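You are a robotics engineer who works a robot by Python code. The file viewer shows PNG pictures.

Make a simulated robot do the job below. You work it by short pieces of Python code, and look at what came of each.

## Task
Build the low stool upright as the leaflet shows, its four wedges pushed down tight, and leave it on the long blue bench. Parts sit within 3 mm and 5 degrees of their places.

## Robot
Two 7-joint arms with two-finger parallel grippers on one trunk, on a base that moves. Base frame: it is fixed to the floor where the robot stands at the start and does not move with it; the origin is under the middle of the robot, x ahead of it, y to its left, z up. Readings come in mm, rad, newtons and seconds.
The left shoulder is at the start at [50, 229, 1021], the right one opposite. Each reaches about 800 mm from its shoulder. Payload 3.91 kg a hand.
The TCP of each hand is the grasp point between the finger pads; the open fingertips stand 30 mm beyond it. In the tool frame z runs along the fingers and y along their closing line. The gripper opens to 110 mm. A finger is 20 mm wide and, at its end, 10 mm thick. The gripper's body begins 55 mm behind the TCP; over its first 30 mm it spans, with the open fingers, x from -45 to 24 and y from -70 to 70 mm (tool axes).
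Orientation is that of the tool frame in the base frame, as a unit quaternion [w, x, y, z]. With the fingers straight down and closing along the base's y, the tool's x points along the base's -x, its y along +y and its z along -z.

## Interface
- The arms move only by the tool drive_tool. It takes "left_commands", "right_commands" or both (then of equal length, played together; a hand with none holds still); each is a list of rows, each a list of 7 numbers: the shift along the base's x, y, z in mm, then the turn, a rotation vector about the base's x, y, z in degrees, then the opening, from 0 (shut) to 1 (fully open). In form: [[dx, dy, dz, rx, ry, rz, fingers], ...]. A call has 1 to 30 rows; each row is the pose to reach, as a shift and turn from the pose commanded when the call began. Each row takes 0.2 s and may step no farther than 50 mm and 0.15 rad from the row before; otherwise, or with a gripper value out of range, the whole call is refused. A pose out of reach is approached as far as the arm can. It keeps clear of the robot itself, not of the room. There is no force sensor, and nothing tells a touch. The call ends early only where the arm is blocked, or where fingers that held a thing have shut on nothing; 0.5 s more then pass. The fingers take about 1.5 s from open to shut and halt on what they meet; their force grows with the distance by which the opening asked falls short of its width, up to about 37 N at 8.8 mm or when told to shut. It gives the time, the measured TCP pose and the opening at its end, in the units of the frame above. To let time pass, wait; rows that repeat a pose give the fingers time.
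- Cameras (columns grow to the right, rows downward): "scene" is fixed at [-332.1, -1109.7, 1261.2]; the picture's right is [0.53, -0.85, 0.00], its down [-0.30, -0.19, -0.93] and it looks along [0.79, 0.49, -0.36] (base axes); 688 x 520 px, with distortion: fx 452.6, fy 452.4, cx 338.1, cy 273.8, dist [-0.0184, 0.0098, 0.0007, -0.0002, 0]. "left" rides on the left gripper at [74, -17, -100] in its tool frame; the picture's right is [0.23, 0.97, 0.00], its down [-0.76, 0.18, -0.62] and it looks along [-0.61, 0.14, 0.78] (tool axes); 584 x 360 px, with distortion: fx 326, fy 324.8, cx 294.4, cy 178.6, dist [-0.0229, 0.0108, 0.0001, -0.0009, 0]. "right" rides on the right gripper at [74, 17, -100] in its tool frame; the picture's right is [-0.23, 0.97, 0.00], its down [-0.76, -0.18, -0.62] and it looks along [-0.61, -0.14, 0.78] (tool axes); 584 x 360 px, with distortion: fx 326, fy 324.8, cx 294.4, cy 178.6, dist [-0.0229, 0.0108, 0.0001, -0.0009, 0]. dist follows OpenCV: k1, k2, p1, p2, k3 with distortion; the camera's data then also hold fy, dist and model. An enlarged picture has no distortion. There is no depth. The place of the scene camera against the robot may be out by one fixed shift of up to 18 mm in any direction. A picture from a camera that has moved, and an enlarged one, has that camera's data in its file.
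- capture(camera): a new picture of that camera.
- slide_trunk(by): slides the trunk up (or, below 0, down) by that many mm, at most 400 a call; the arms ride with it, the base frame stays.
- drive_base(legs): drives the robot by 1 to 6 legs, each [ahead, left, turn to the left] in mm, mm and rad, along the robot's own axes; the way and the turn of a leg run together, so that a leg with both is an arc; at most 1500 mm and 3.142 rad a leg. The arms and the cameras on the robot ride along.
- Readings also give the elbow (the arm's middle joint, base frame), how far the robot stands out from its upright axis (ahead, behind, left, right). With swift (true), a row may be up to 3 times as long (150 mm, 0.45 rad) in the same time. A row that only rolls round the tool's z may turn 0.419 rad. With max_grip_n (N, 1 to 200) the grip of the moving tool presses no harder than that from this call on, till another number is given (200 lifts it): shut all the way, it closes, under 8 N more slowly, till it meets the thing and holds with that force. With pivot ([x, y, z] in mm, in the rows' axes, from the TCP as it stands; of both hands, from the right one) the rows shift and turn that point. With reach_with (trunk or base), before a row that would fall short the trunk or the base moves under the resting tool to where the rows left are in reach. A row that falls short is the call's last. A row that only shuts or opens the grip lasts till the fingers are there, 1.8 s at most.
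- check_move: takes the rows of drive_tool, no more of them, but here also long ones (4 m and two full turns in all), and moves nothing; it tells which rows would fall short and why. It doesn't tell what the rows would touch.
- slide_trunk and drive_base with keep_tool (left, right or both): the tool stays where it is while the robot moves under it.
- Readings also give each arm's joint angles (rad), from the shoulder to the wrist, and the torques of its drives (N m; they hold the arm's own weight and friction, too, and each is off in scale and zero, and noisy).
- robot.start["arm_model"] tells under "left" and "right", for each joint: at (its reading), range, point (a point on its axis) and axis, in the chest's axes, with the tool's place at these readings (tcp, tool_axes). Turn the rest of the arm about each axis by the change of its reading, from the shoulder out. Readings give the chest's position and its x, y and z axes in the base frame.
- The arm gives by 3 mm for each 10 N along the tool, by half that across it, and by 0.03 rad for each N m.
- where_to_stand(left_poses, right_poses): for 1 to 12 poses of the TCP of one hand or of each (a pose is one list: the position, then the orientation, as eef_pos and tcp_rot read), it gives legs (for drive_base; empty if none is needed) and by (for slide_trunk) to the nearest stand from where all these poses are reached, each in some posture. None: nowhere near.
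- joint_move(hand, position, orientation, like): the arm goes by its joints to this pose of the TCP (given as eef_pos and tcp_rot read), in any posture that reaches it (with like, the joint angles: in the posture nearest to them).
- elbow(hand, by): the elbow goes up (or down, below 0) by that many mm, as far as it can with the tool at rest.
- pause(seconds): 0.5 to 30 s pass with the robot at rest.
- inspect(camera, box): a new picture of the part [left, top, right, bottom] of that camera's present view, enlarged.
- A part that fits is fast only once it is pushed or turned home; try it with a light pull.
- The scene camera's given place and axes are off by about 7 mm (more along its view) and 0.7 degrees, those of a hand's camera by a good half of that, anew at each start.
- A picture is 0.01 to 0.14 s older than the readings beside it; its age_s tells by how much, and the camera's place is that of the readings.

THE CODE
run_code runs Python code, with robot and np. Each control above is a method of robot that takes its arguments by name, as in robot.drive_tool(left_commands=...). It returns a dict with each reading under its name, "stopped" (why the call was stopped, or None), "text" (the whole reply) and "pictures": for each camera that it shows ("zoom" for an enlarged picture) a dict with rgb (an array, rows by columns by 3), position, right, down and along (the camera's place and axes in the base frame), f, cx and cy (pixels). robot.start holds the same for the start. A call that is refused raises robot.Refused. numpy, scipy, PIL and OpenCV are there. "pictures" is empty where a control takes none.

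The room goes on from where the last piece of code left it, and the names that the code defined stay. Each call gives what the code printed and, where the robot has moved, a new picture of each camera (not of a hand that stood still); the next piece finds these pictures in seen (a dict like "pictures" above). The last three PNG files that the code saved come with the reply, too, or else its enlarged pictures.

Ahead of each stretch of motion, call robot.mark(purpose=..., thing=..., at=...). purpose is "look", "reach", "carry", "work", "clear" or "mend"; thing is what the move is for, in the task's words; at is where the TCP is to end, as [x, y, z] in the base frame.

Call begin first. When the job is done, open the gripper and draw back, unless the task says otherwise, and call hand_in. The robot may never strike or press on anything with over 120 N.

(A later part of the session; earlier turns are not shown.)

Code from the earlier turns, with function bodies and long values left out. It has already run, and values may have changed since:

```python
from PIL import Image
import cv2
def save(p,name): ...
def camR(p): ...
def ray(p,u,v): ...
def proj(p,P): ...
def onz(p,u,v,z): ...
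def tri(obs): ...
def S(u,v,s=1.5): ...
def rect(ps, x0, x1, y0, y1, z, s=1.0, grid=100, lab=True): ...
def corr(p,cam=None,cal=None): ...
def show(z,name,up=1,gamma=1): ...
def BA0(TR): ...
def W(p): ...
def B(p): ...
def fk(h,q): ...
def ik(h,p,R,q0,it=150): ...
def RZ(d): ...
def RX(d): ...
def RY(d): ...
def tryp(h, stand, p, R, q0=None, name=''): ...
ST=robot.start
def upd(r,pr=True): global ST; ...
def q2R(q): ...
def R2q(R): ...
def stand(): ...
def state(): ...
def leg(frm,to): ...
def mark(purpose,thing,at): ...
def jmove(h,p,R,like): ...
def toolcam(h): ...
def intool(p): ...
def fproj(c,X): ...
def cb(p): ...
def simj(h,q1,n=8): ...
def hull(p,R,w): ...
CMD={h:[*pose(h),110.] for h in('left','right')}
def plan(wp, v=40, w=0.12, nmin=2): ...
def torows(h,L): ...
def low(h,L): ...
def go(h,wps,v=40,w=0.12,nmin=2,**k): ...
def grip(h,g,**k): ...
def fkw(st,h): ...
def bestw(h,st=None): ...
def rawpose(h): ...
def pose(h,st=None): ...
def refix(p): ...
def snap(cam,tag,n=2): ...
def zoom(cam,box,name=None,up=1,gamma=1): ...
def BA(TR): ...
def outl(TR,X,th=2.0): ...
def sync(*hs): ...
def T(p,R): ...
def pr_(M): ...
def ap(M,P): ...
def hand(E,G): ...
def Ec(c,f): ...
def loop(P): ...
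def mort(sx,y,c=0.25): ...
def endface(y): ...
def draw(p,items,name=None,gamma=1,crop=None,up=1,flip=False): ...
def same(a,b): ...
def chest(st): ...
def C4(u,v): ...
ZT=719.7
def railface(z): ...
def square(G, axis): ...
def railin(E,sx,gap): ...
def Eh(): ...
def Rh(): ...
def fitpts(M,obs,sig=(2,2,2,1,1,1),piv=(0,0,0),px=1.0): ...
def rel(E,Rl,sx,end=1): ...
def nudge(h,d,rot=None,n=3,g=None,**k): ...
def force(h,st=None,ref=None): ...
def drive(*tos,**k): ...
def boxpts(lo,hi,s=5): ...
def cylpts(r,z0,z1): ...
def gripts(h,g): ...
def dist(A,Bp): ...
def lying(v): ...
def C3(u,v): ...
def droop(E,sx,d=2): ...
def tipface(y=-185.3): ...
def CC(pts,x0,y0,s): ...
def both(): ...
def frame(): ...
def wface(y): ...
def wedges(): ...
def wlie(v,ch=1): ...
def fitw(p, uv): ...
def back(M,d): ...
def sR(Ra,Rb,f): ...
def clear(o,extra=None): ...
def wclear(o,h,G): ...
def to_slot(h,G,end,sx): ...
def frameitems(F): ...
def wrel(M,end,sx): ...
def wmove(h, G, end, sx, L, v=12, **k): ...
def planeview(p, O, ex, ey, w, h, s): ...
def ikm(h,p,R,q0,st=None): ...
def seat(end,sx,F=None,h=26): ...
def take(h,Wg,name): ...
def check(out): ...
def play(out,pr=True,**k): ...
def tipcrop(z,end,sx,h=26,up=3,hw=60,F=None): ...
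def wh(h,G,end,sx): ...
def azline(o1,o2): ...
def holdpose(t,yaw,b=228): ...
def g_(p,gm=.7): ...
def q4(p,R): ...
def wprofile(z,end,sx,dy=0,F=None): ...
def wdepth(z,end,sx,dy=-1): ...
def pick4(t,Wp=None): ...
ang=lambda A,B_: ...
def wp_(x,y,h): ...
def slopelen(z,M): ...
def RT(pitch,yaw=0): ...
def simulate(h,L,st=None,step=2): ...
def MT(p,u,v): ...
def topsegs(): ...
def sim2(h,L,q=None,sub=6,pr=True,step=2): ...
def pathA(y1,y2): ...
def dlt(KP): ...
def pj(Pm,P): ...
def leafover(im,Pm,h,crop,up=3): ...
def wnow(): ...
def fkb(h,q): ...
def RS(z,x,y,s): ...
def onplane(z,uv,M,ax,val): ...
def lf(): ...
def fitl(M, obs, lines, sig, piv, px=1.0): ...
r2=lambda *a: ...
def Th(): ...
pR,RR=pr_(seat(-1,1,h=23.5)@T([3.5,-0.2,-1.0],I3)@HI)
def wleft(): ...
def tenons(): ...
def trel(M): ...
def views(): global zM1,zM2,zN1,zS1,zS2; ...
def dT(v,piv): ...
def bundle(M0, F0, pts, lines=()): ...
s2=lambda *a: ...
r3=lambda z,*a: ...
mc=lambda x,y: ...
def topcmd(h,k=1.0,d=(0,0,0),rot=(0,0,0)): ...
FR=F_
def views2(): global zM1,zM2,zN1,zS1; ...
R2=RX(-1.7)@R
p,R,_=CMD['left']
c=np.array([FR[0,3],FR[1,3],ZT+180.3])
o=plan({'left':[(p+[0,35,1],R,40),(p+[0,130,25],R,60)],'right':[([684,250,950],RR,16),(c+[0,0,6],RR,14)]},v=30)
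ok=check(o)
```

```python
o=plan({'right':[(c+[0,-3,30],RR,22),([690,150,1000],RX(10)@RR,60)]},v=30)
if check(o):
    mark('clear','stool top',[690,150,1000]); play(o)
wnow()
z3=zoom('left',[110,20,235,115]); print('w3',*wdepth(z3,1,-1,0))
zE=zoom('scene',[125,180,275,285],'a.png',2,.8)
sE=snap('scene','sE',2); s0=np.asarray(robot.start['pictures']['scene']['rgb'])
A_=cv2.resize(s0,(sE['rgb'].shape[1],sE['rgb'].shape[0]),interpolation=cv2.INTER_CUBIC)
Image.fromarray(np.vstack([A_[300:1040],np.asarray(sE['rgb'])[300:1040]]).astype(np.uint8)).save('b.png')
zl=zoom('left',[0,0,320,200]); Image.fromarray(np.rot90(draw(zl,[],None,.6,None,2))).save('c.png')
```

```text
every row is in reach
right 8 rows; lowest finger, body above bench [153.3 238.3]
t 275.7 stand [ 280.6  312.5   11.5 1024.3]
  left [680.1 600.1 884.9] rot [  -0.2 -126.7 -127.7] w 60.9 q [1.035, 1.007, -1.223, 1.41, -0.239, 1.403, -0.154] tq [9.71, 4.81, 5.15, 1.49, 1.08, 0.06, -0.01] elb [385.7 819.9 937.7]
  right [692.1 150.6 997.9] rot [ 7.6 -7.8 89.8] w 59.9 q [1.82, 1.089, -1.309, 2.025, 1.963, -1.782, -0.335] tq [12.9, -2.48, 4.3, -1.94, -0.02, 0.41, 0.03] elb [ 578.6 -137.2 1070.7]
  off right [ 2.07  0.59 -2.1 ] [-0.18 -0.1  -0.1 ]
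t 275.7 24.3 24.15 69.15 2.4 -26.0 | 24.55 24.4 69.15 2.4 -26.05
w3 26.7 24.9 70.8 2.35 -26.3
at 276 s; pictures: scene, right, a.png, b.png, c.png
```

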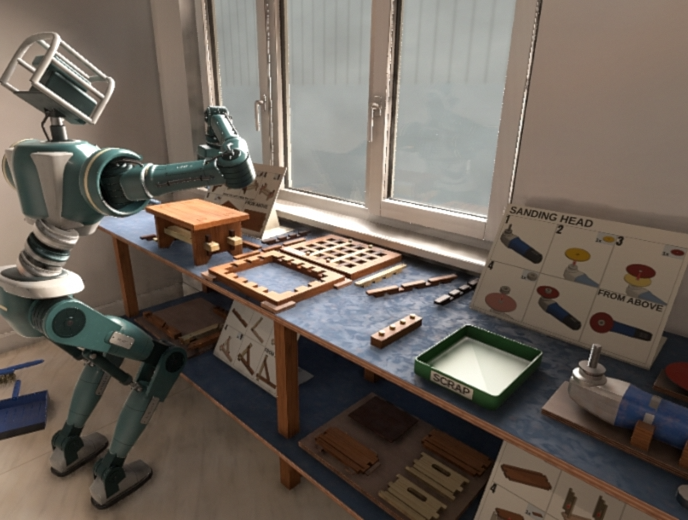

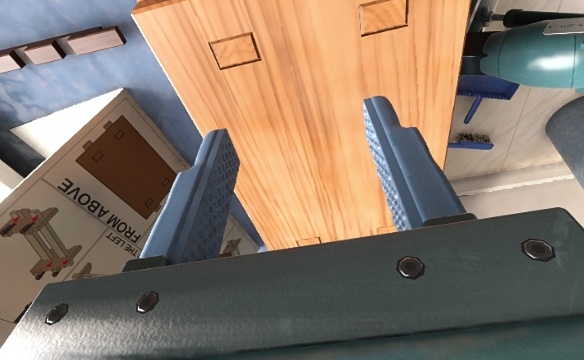

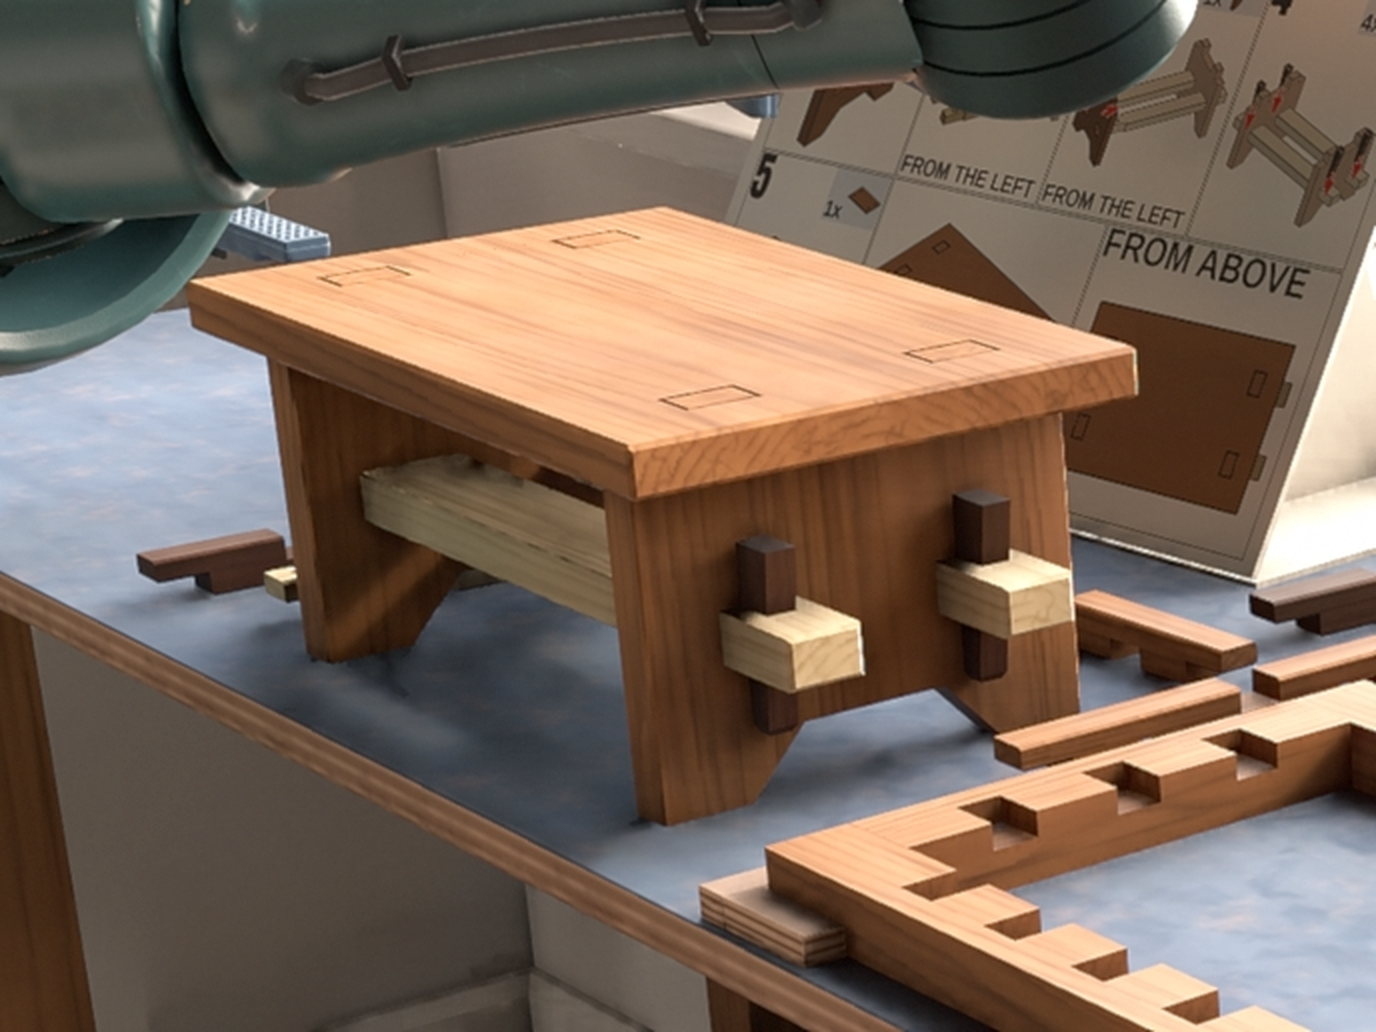

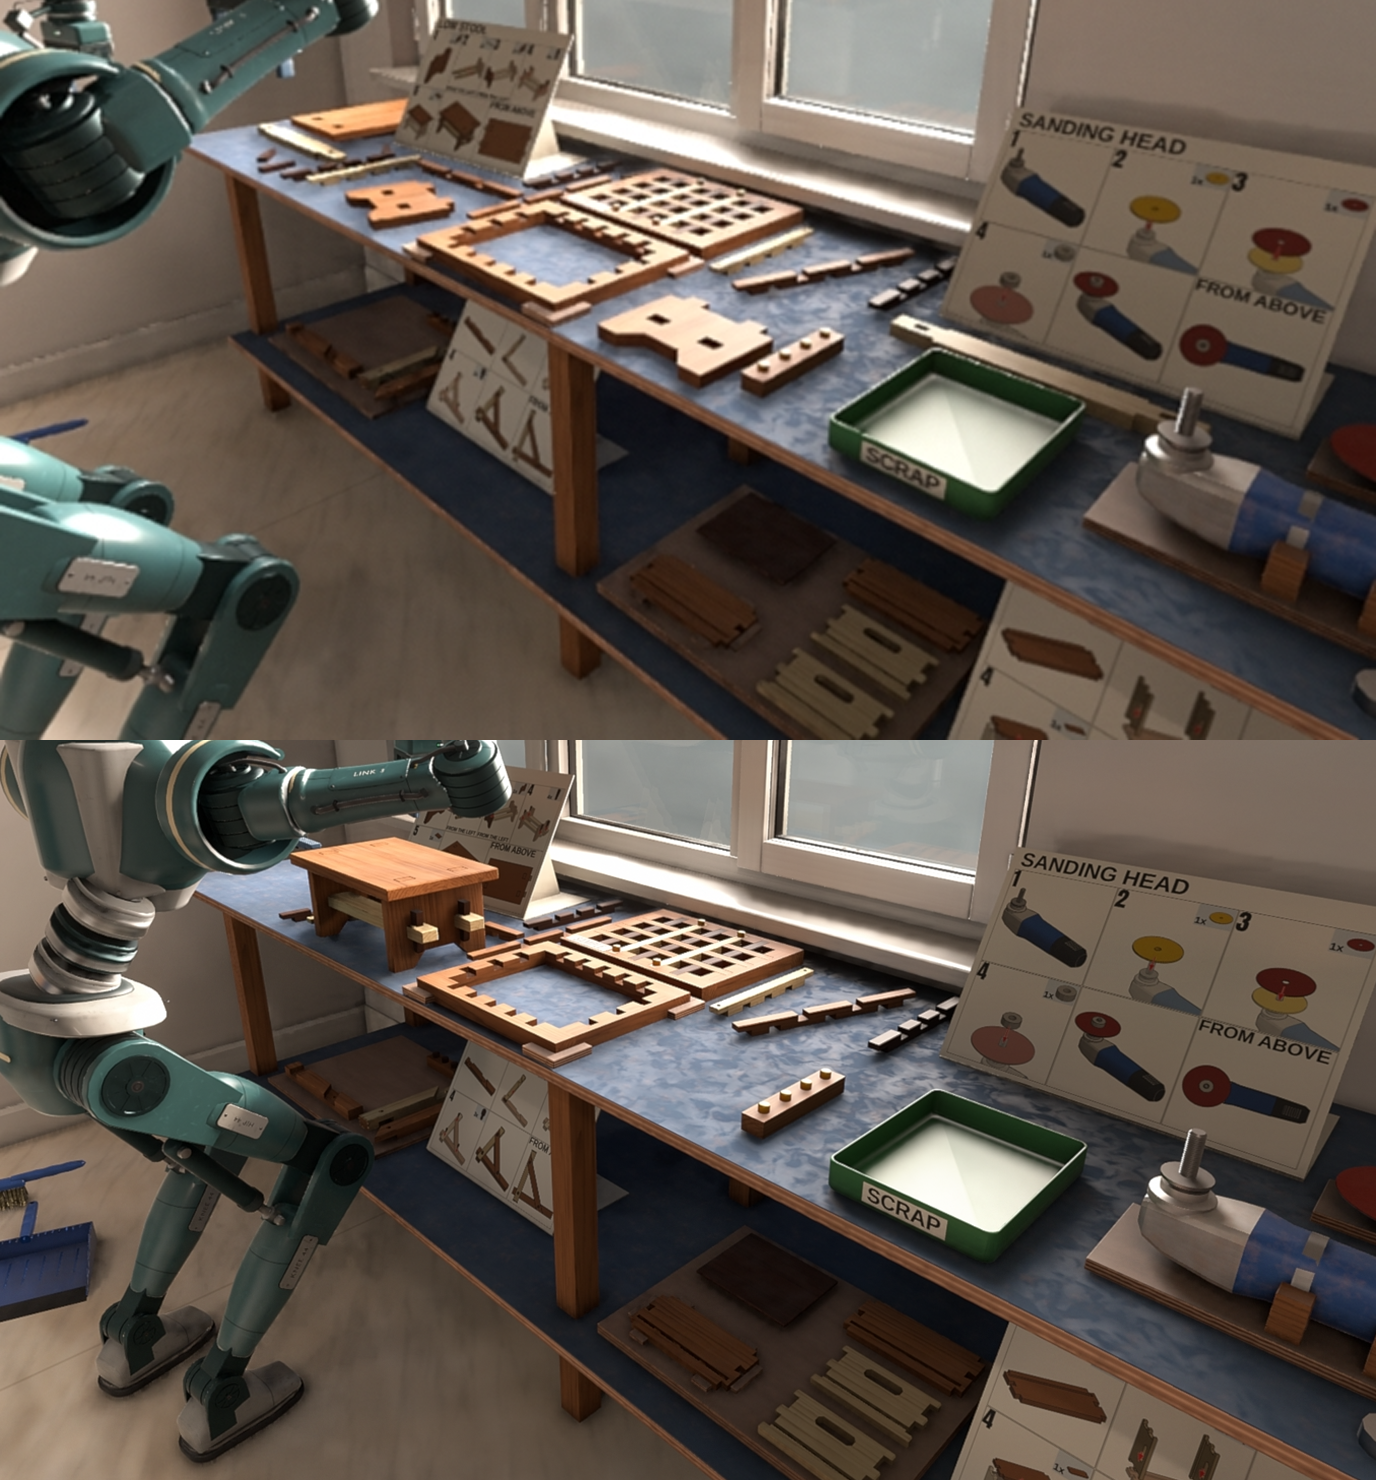

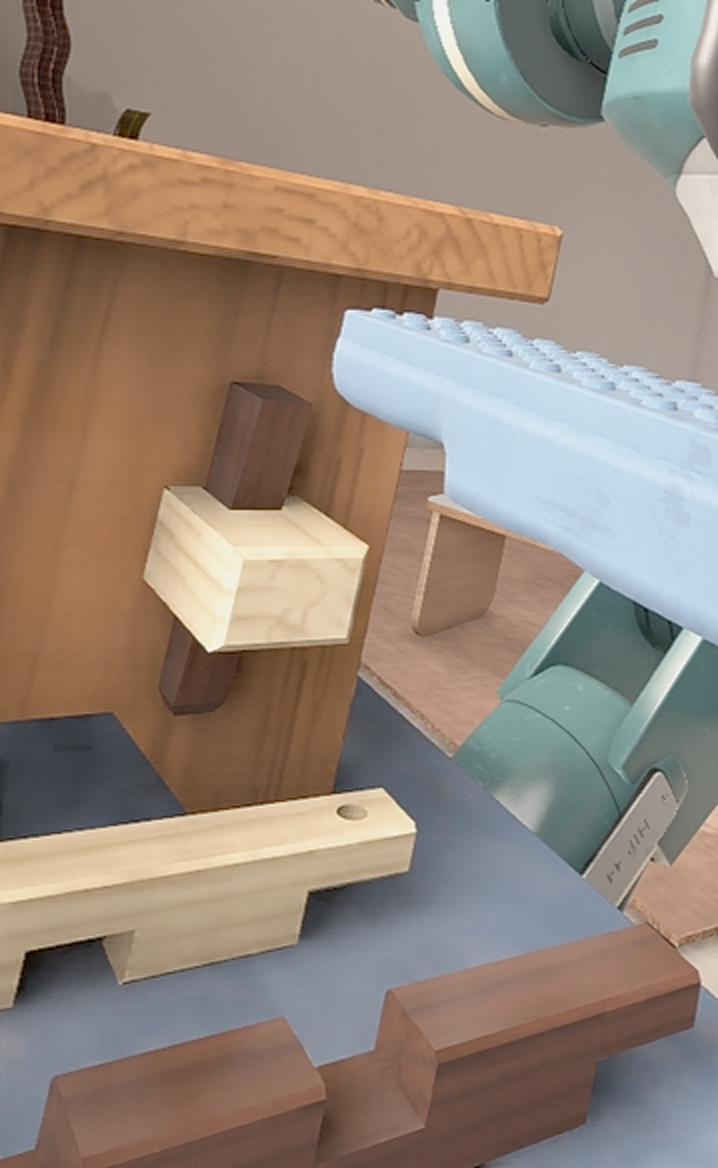

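Request:
hand_in()

```text
Handed in.
```

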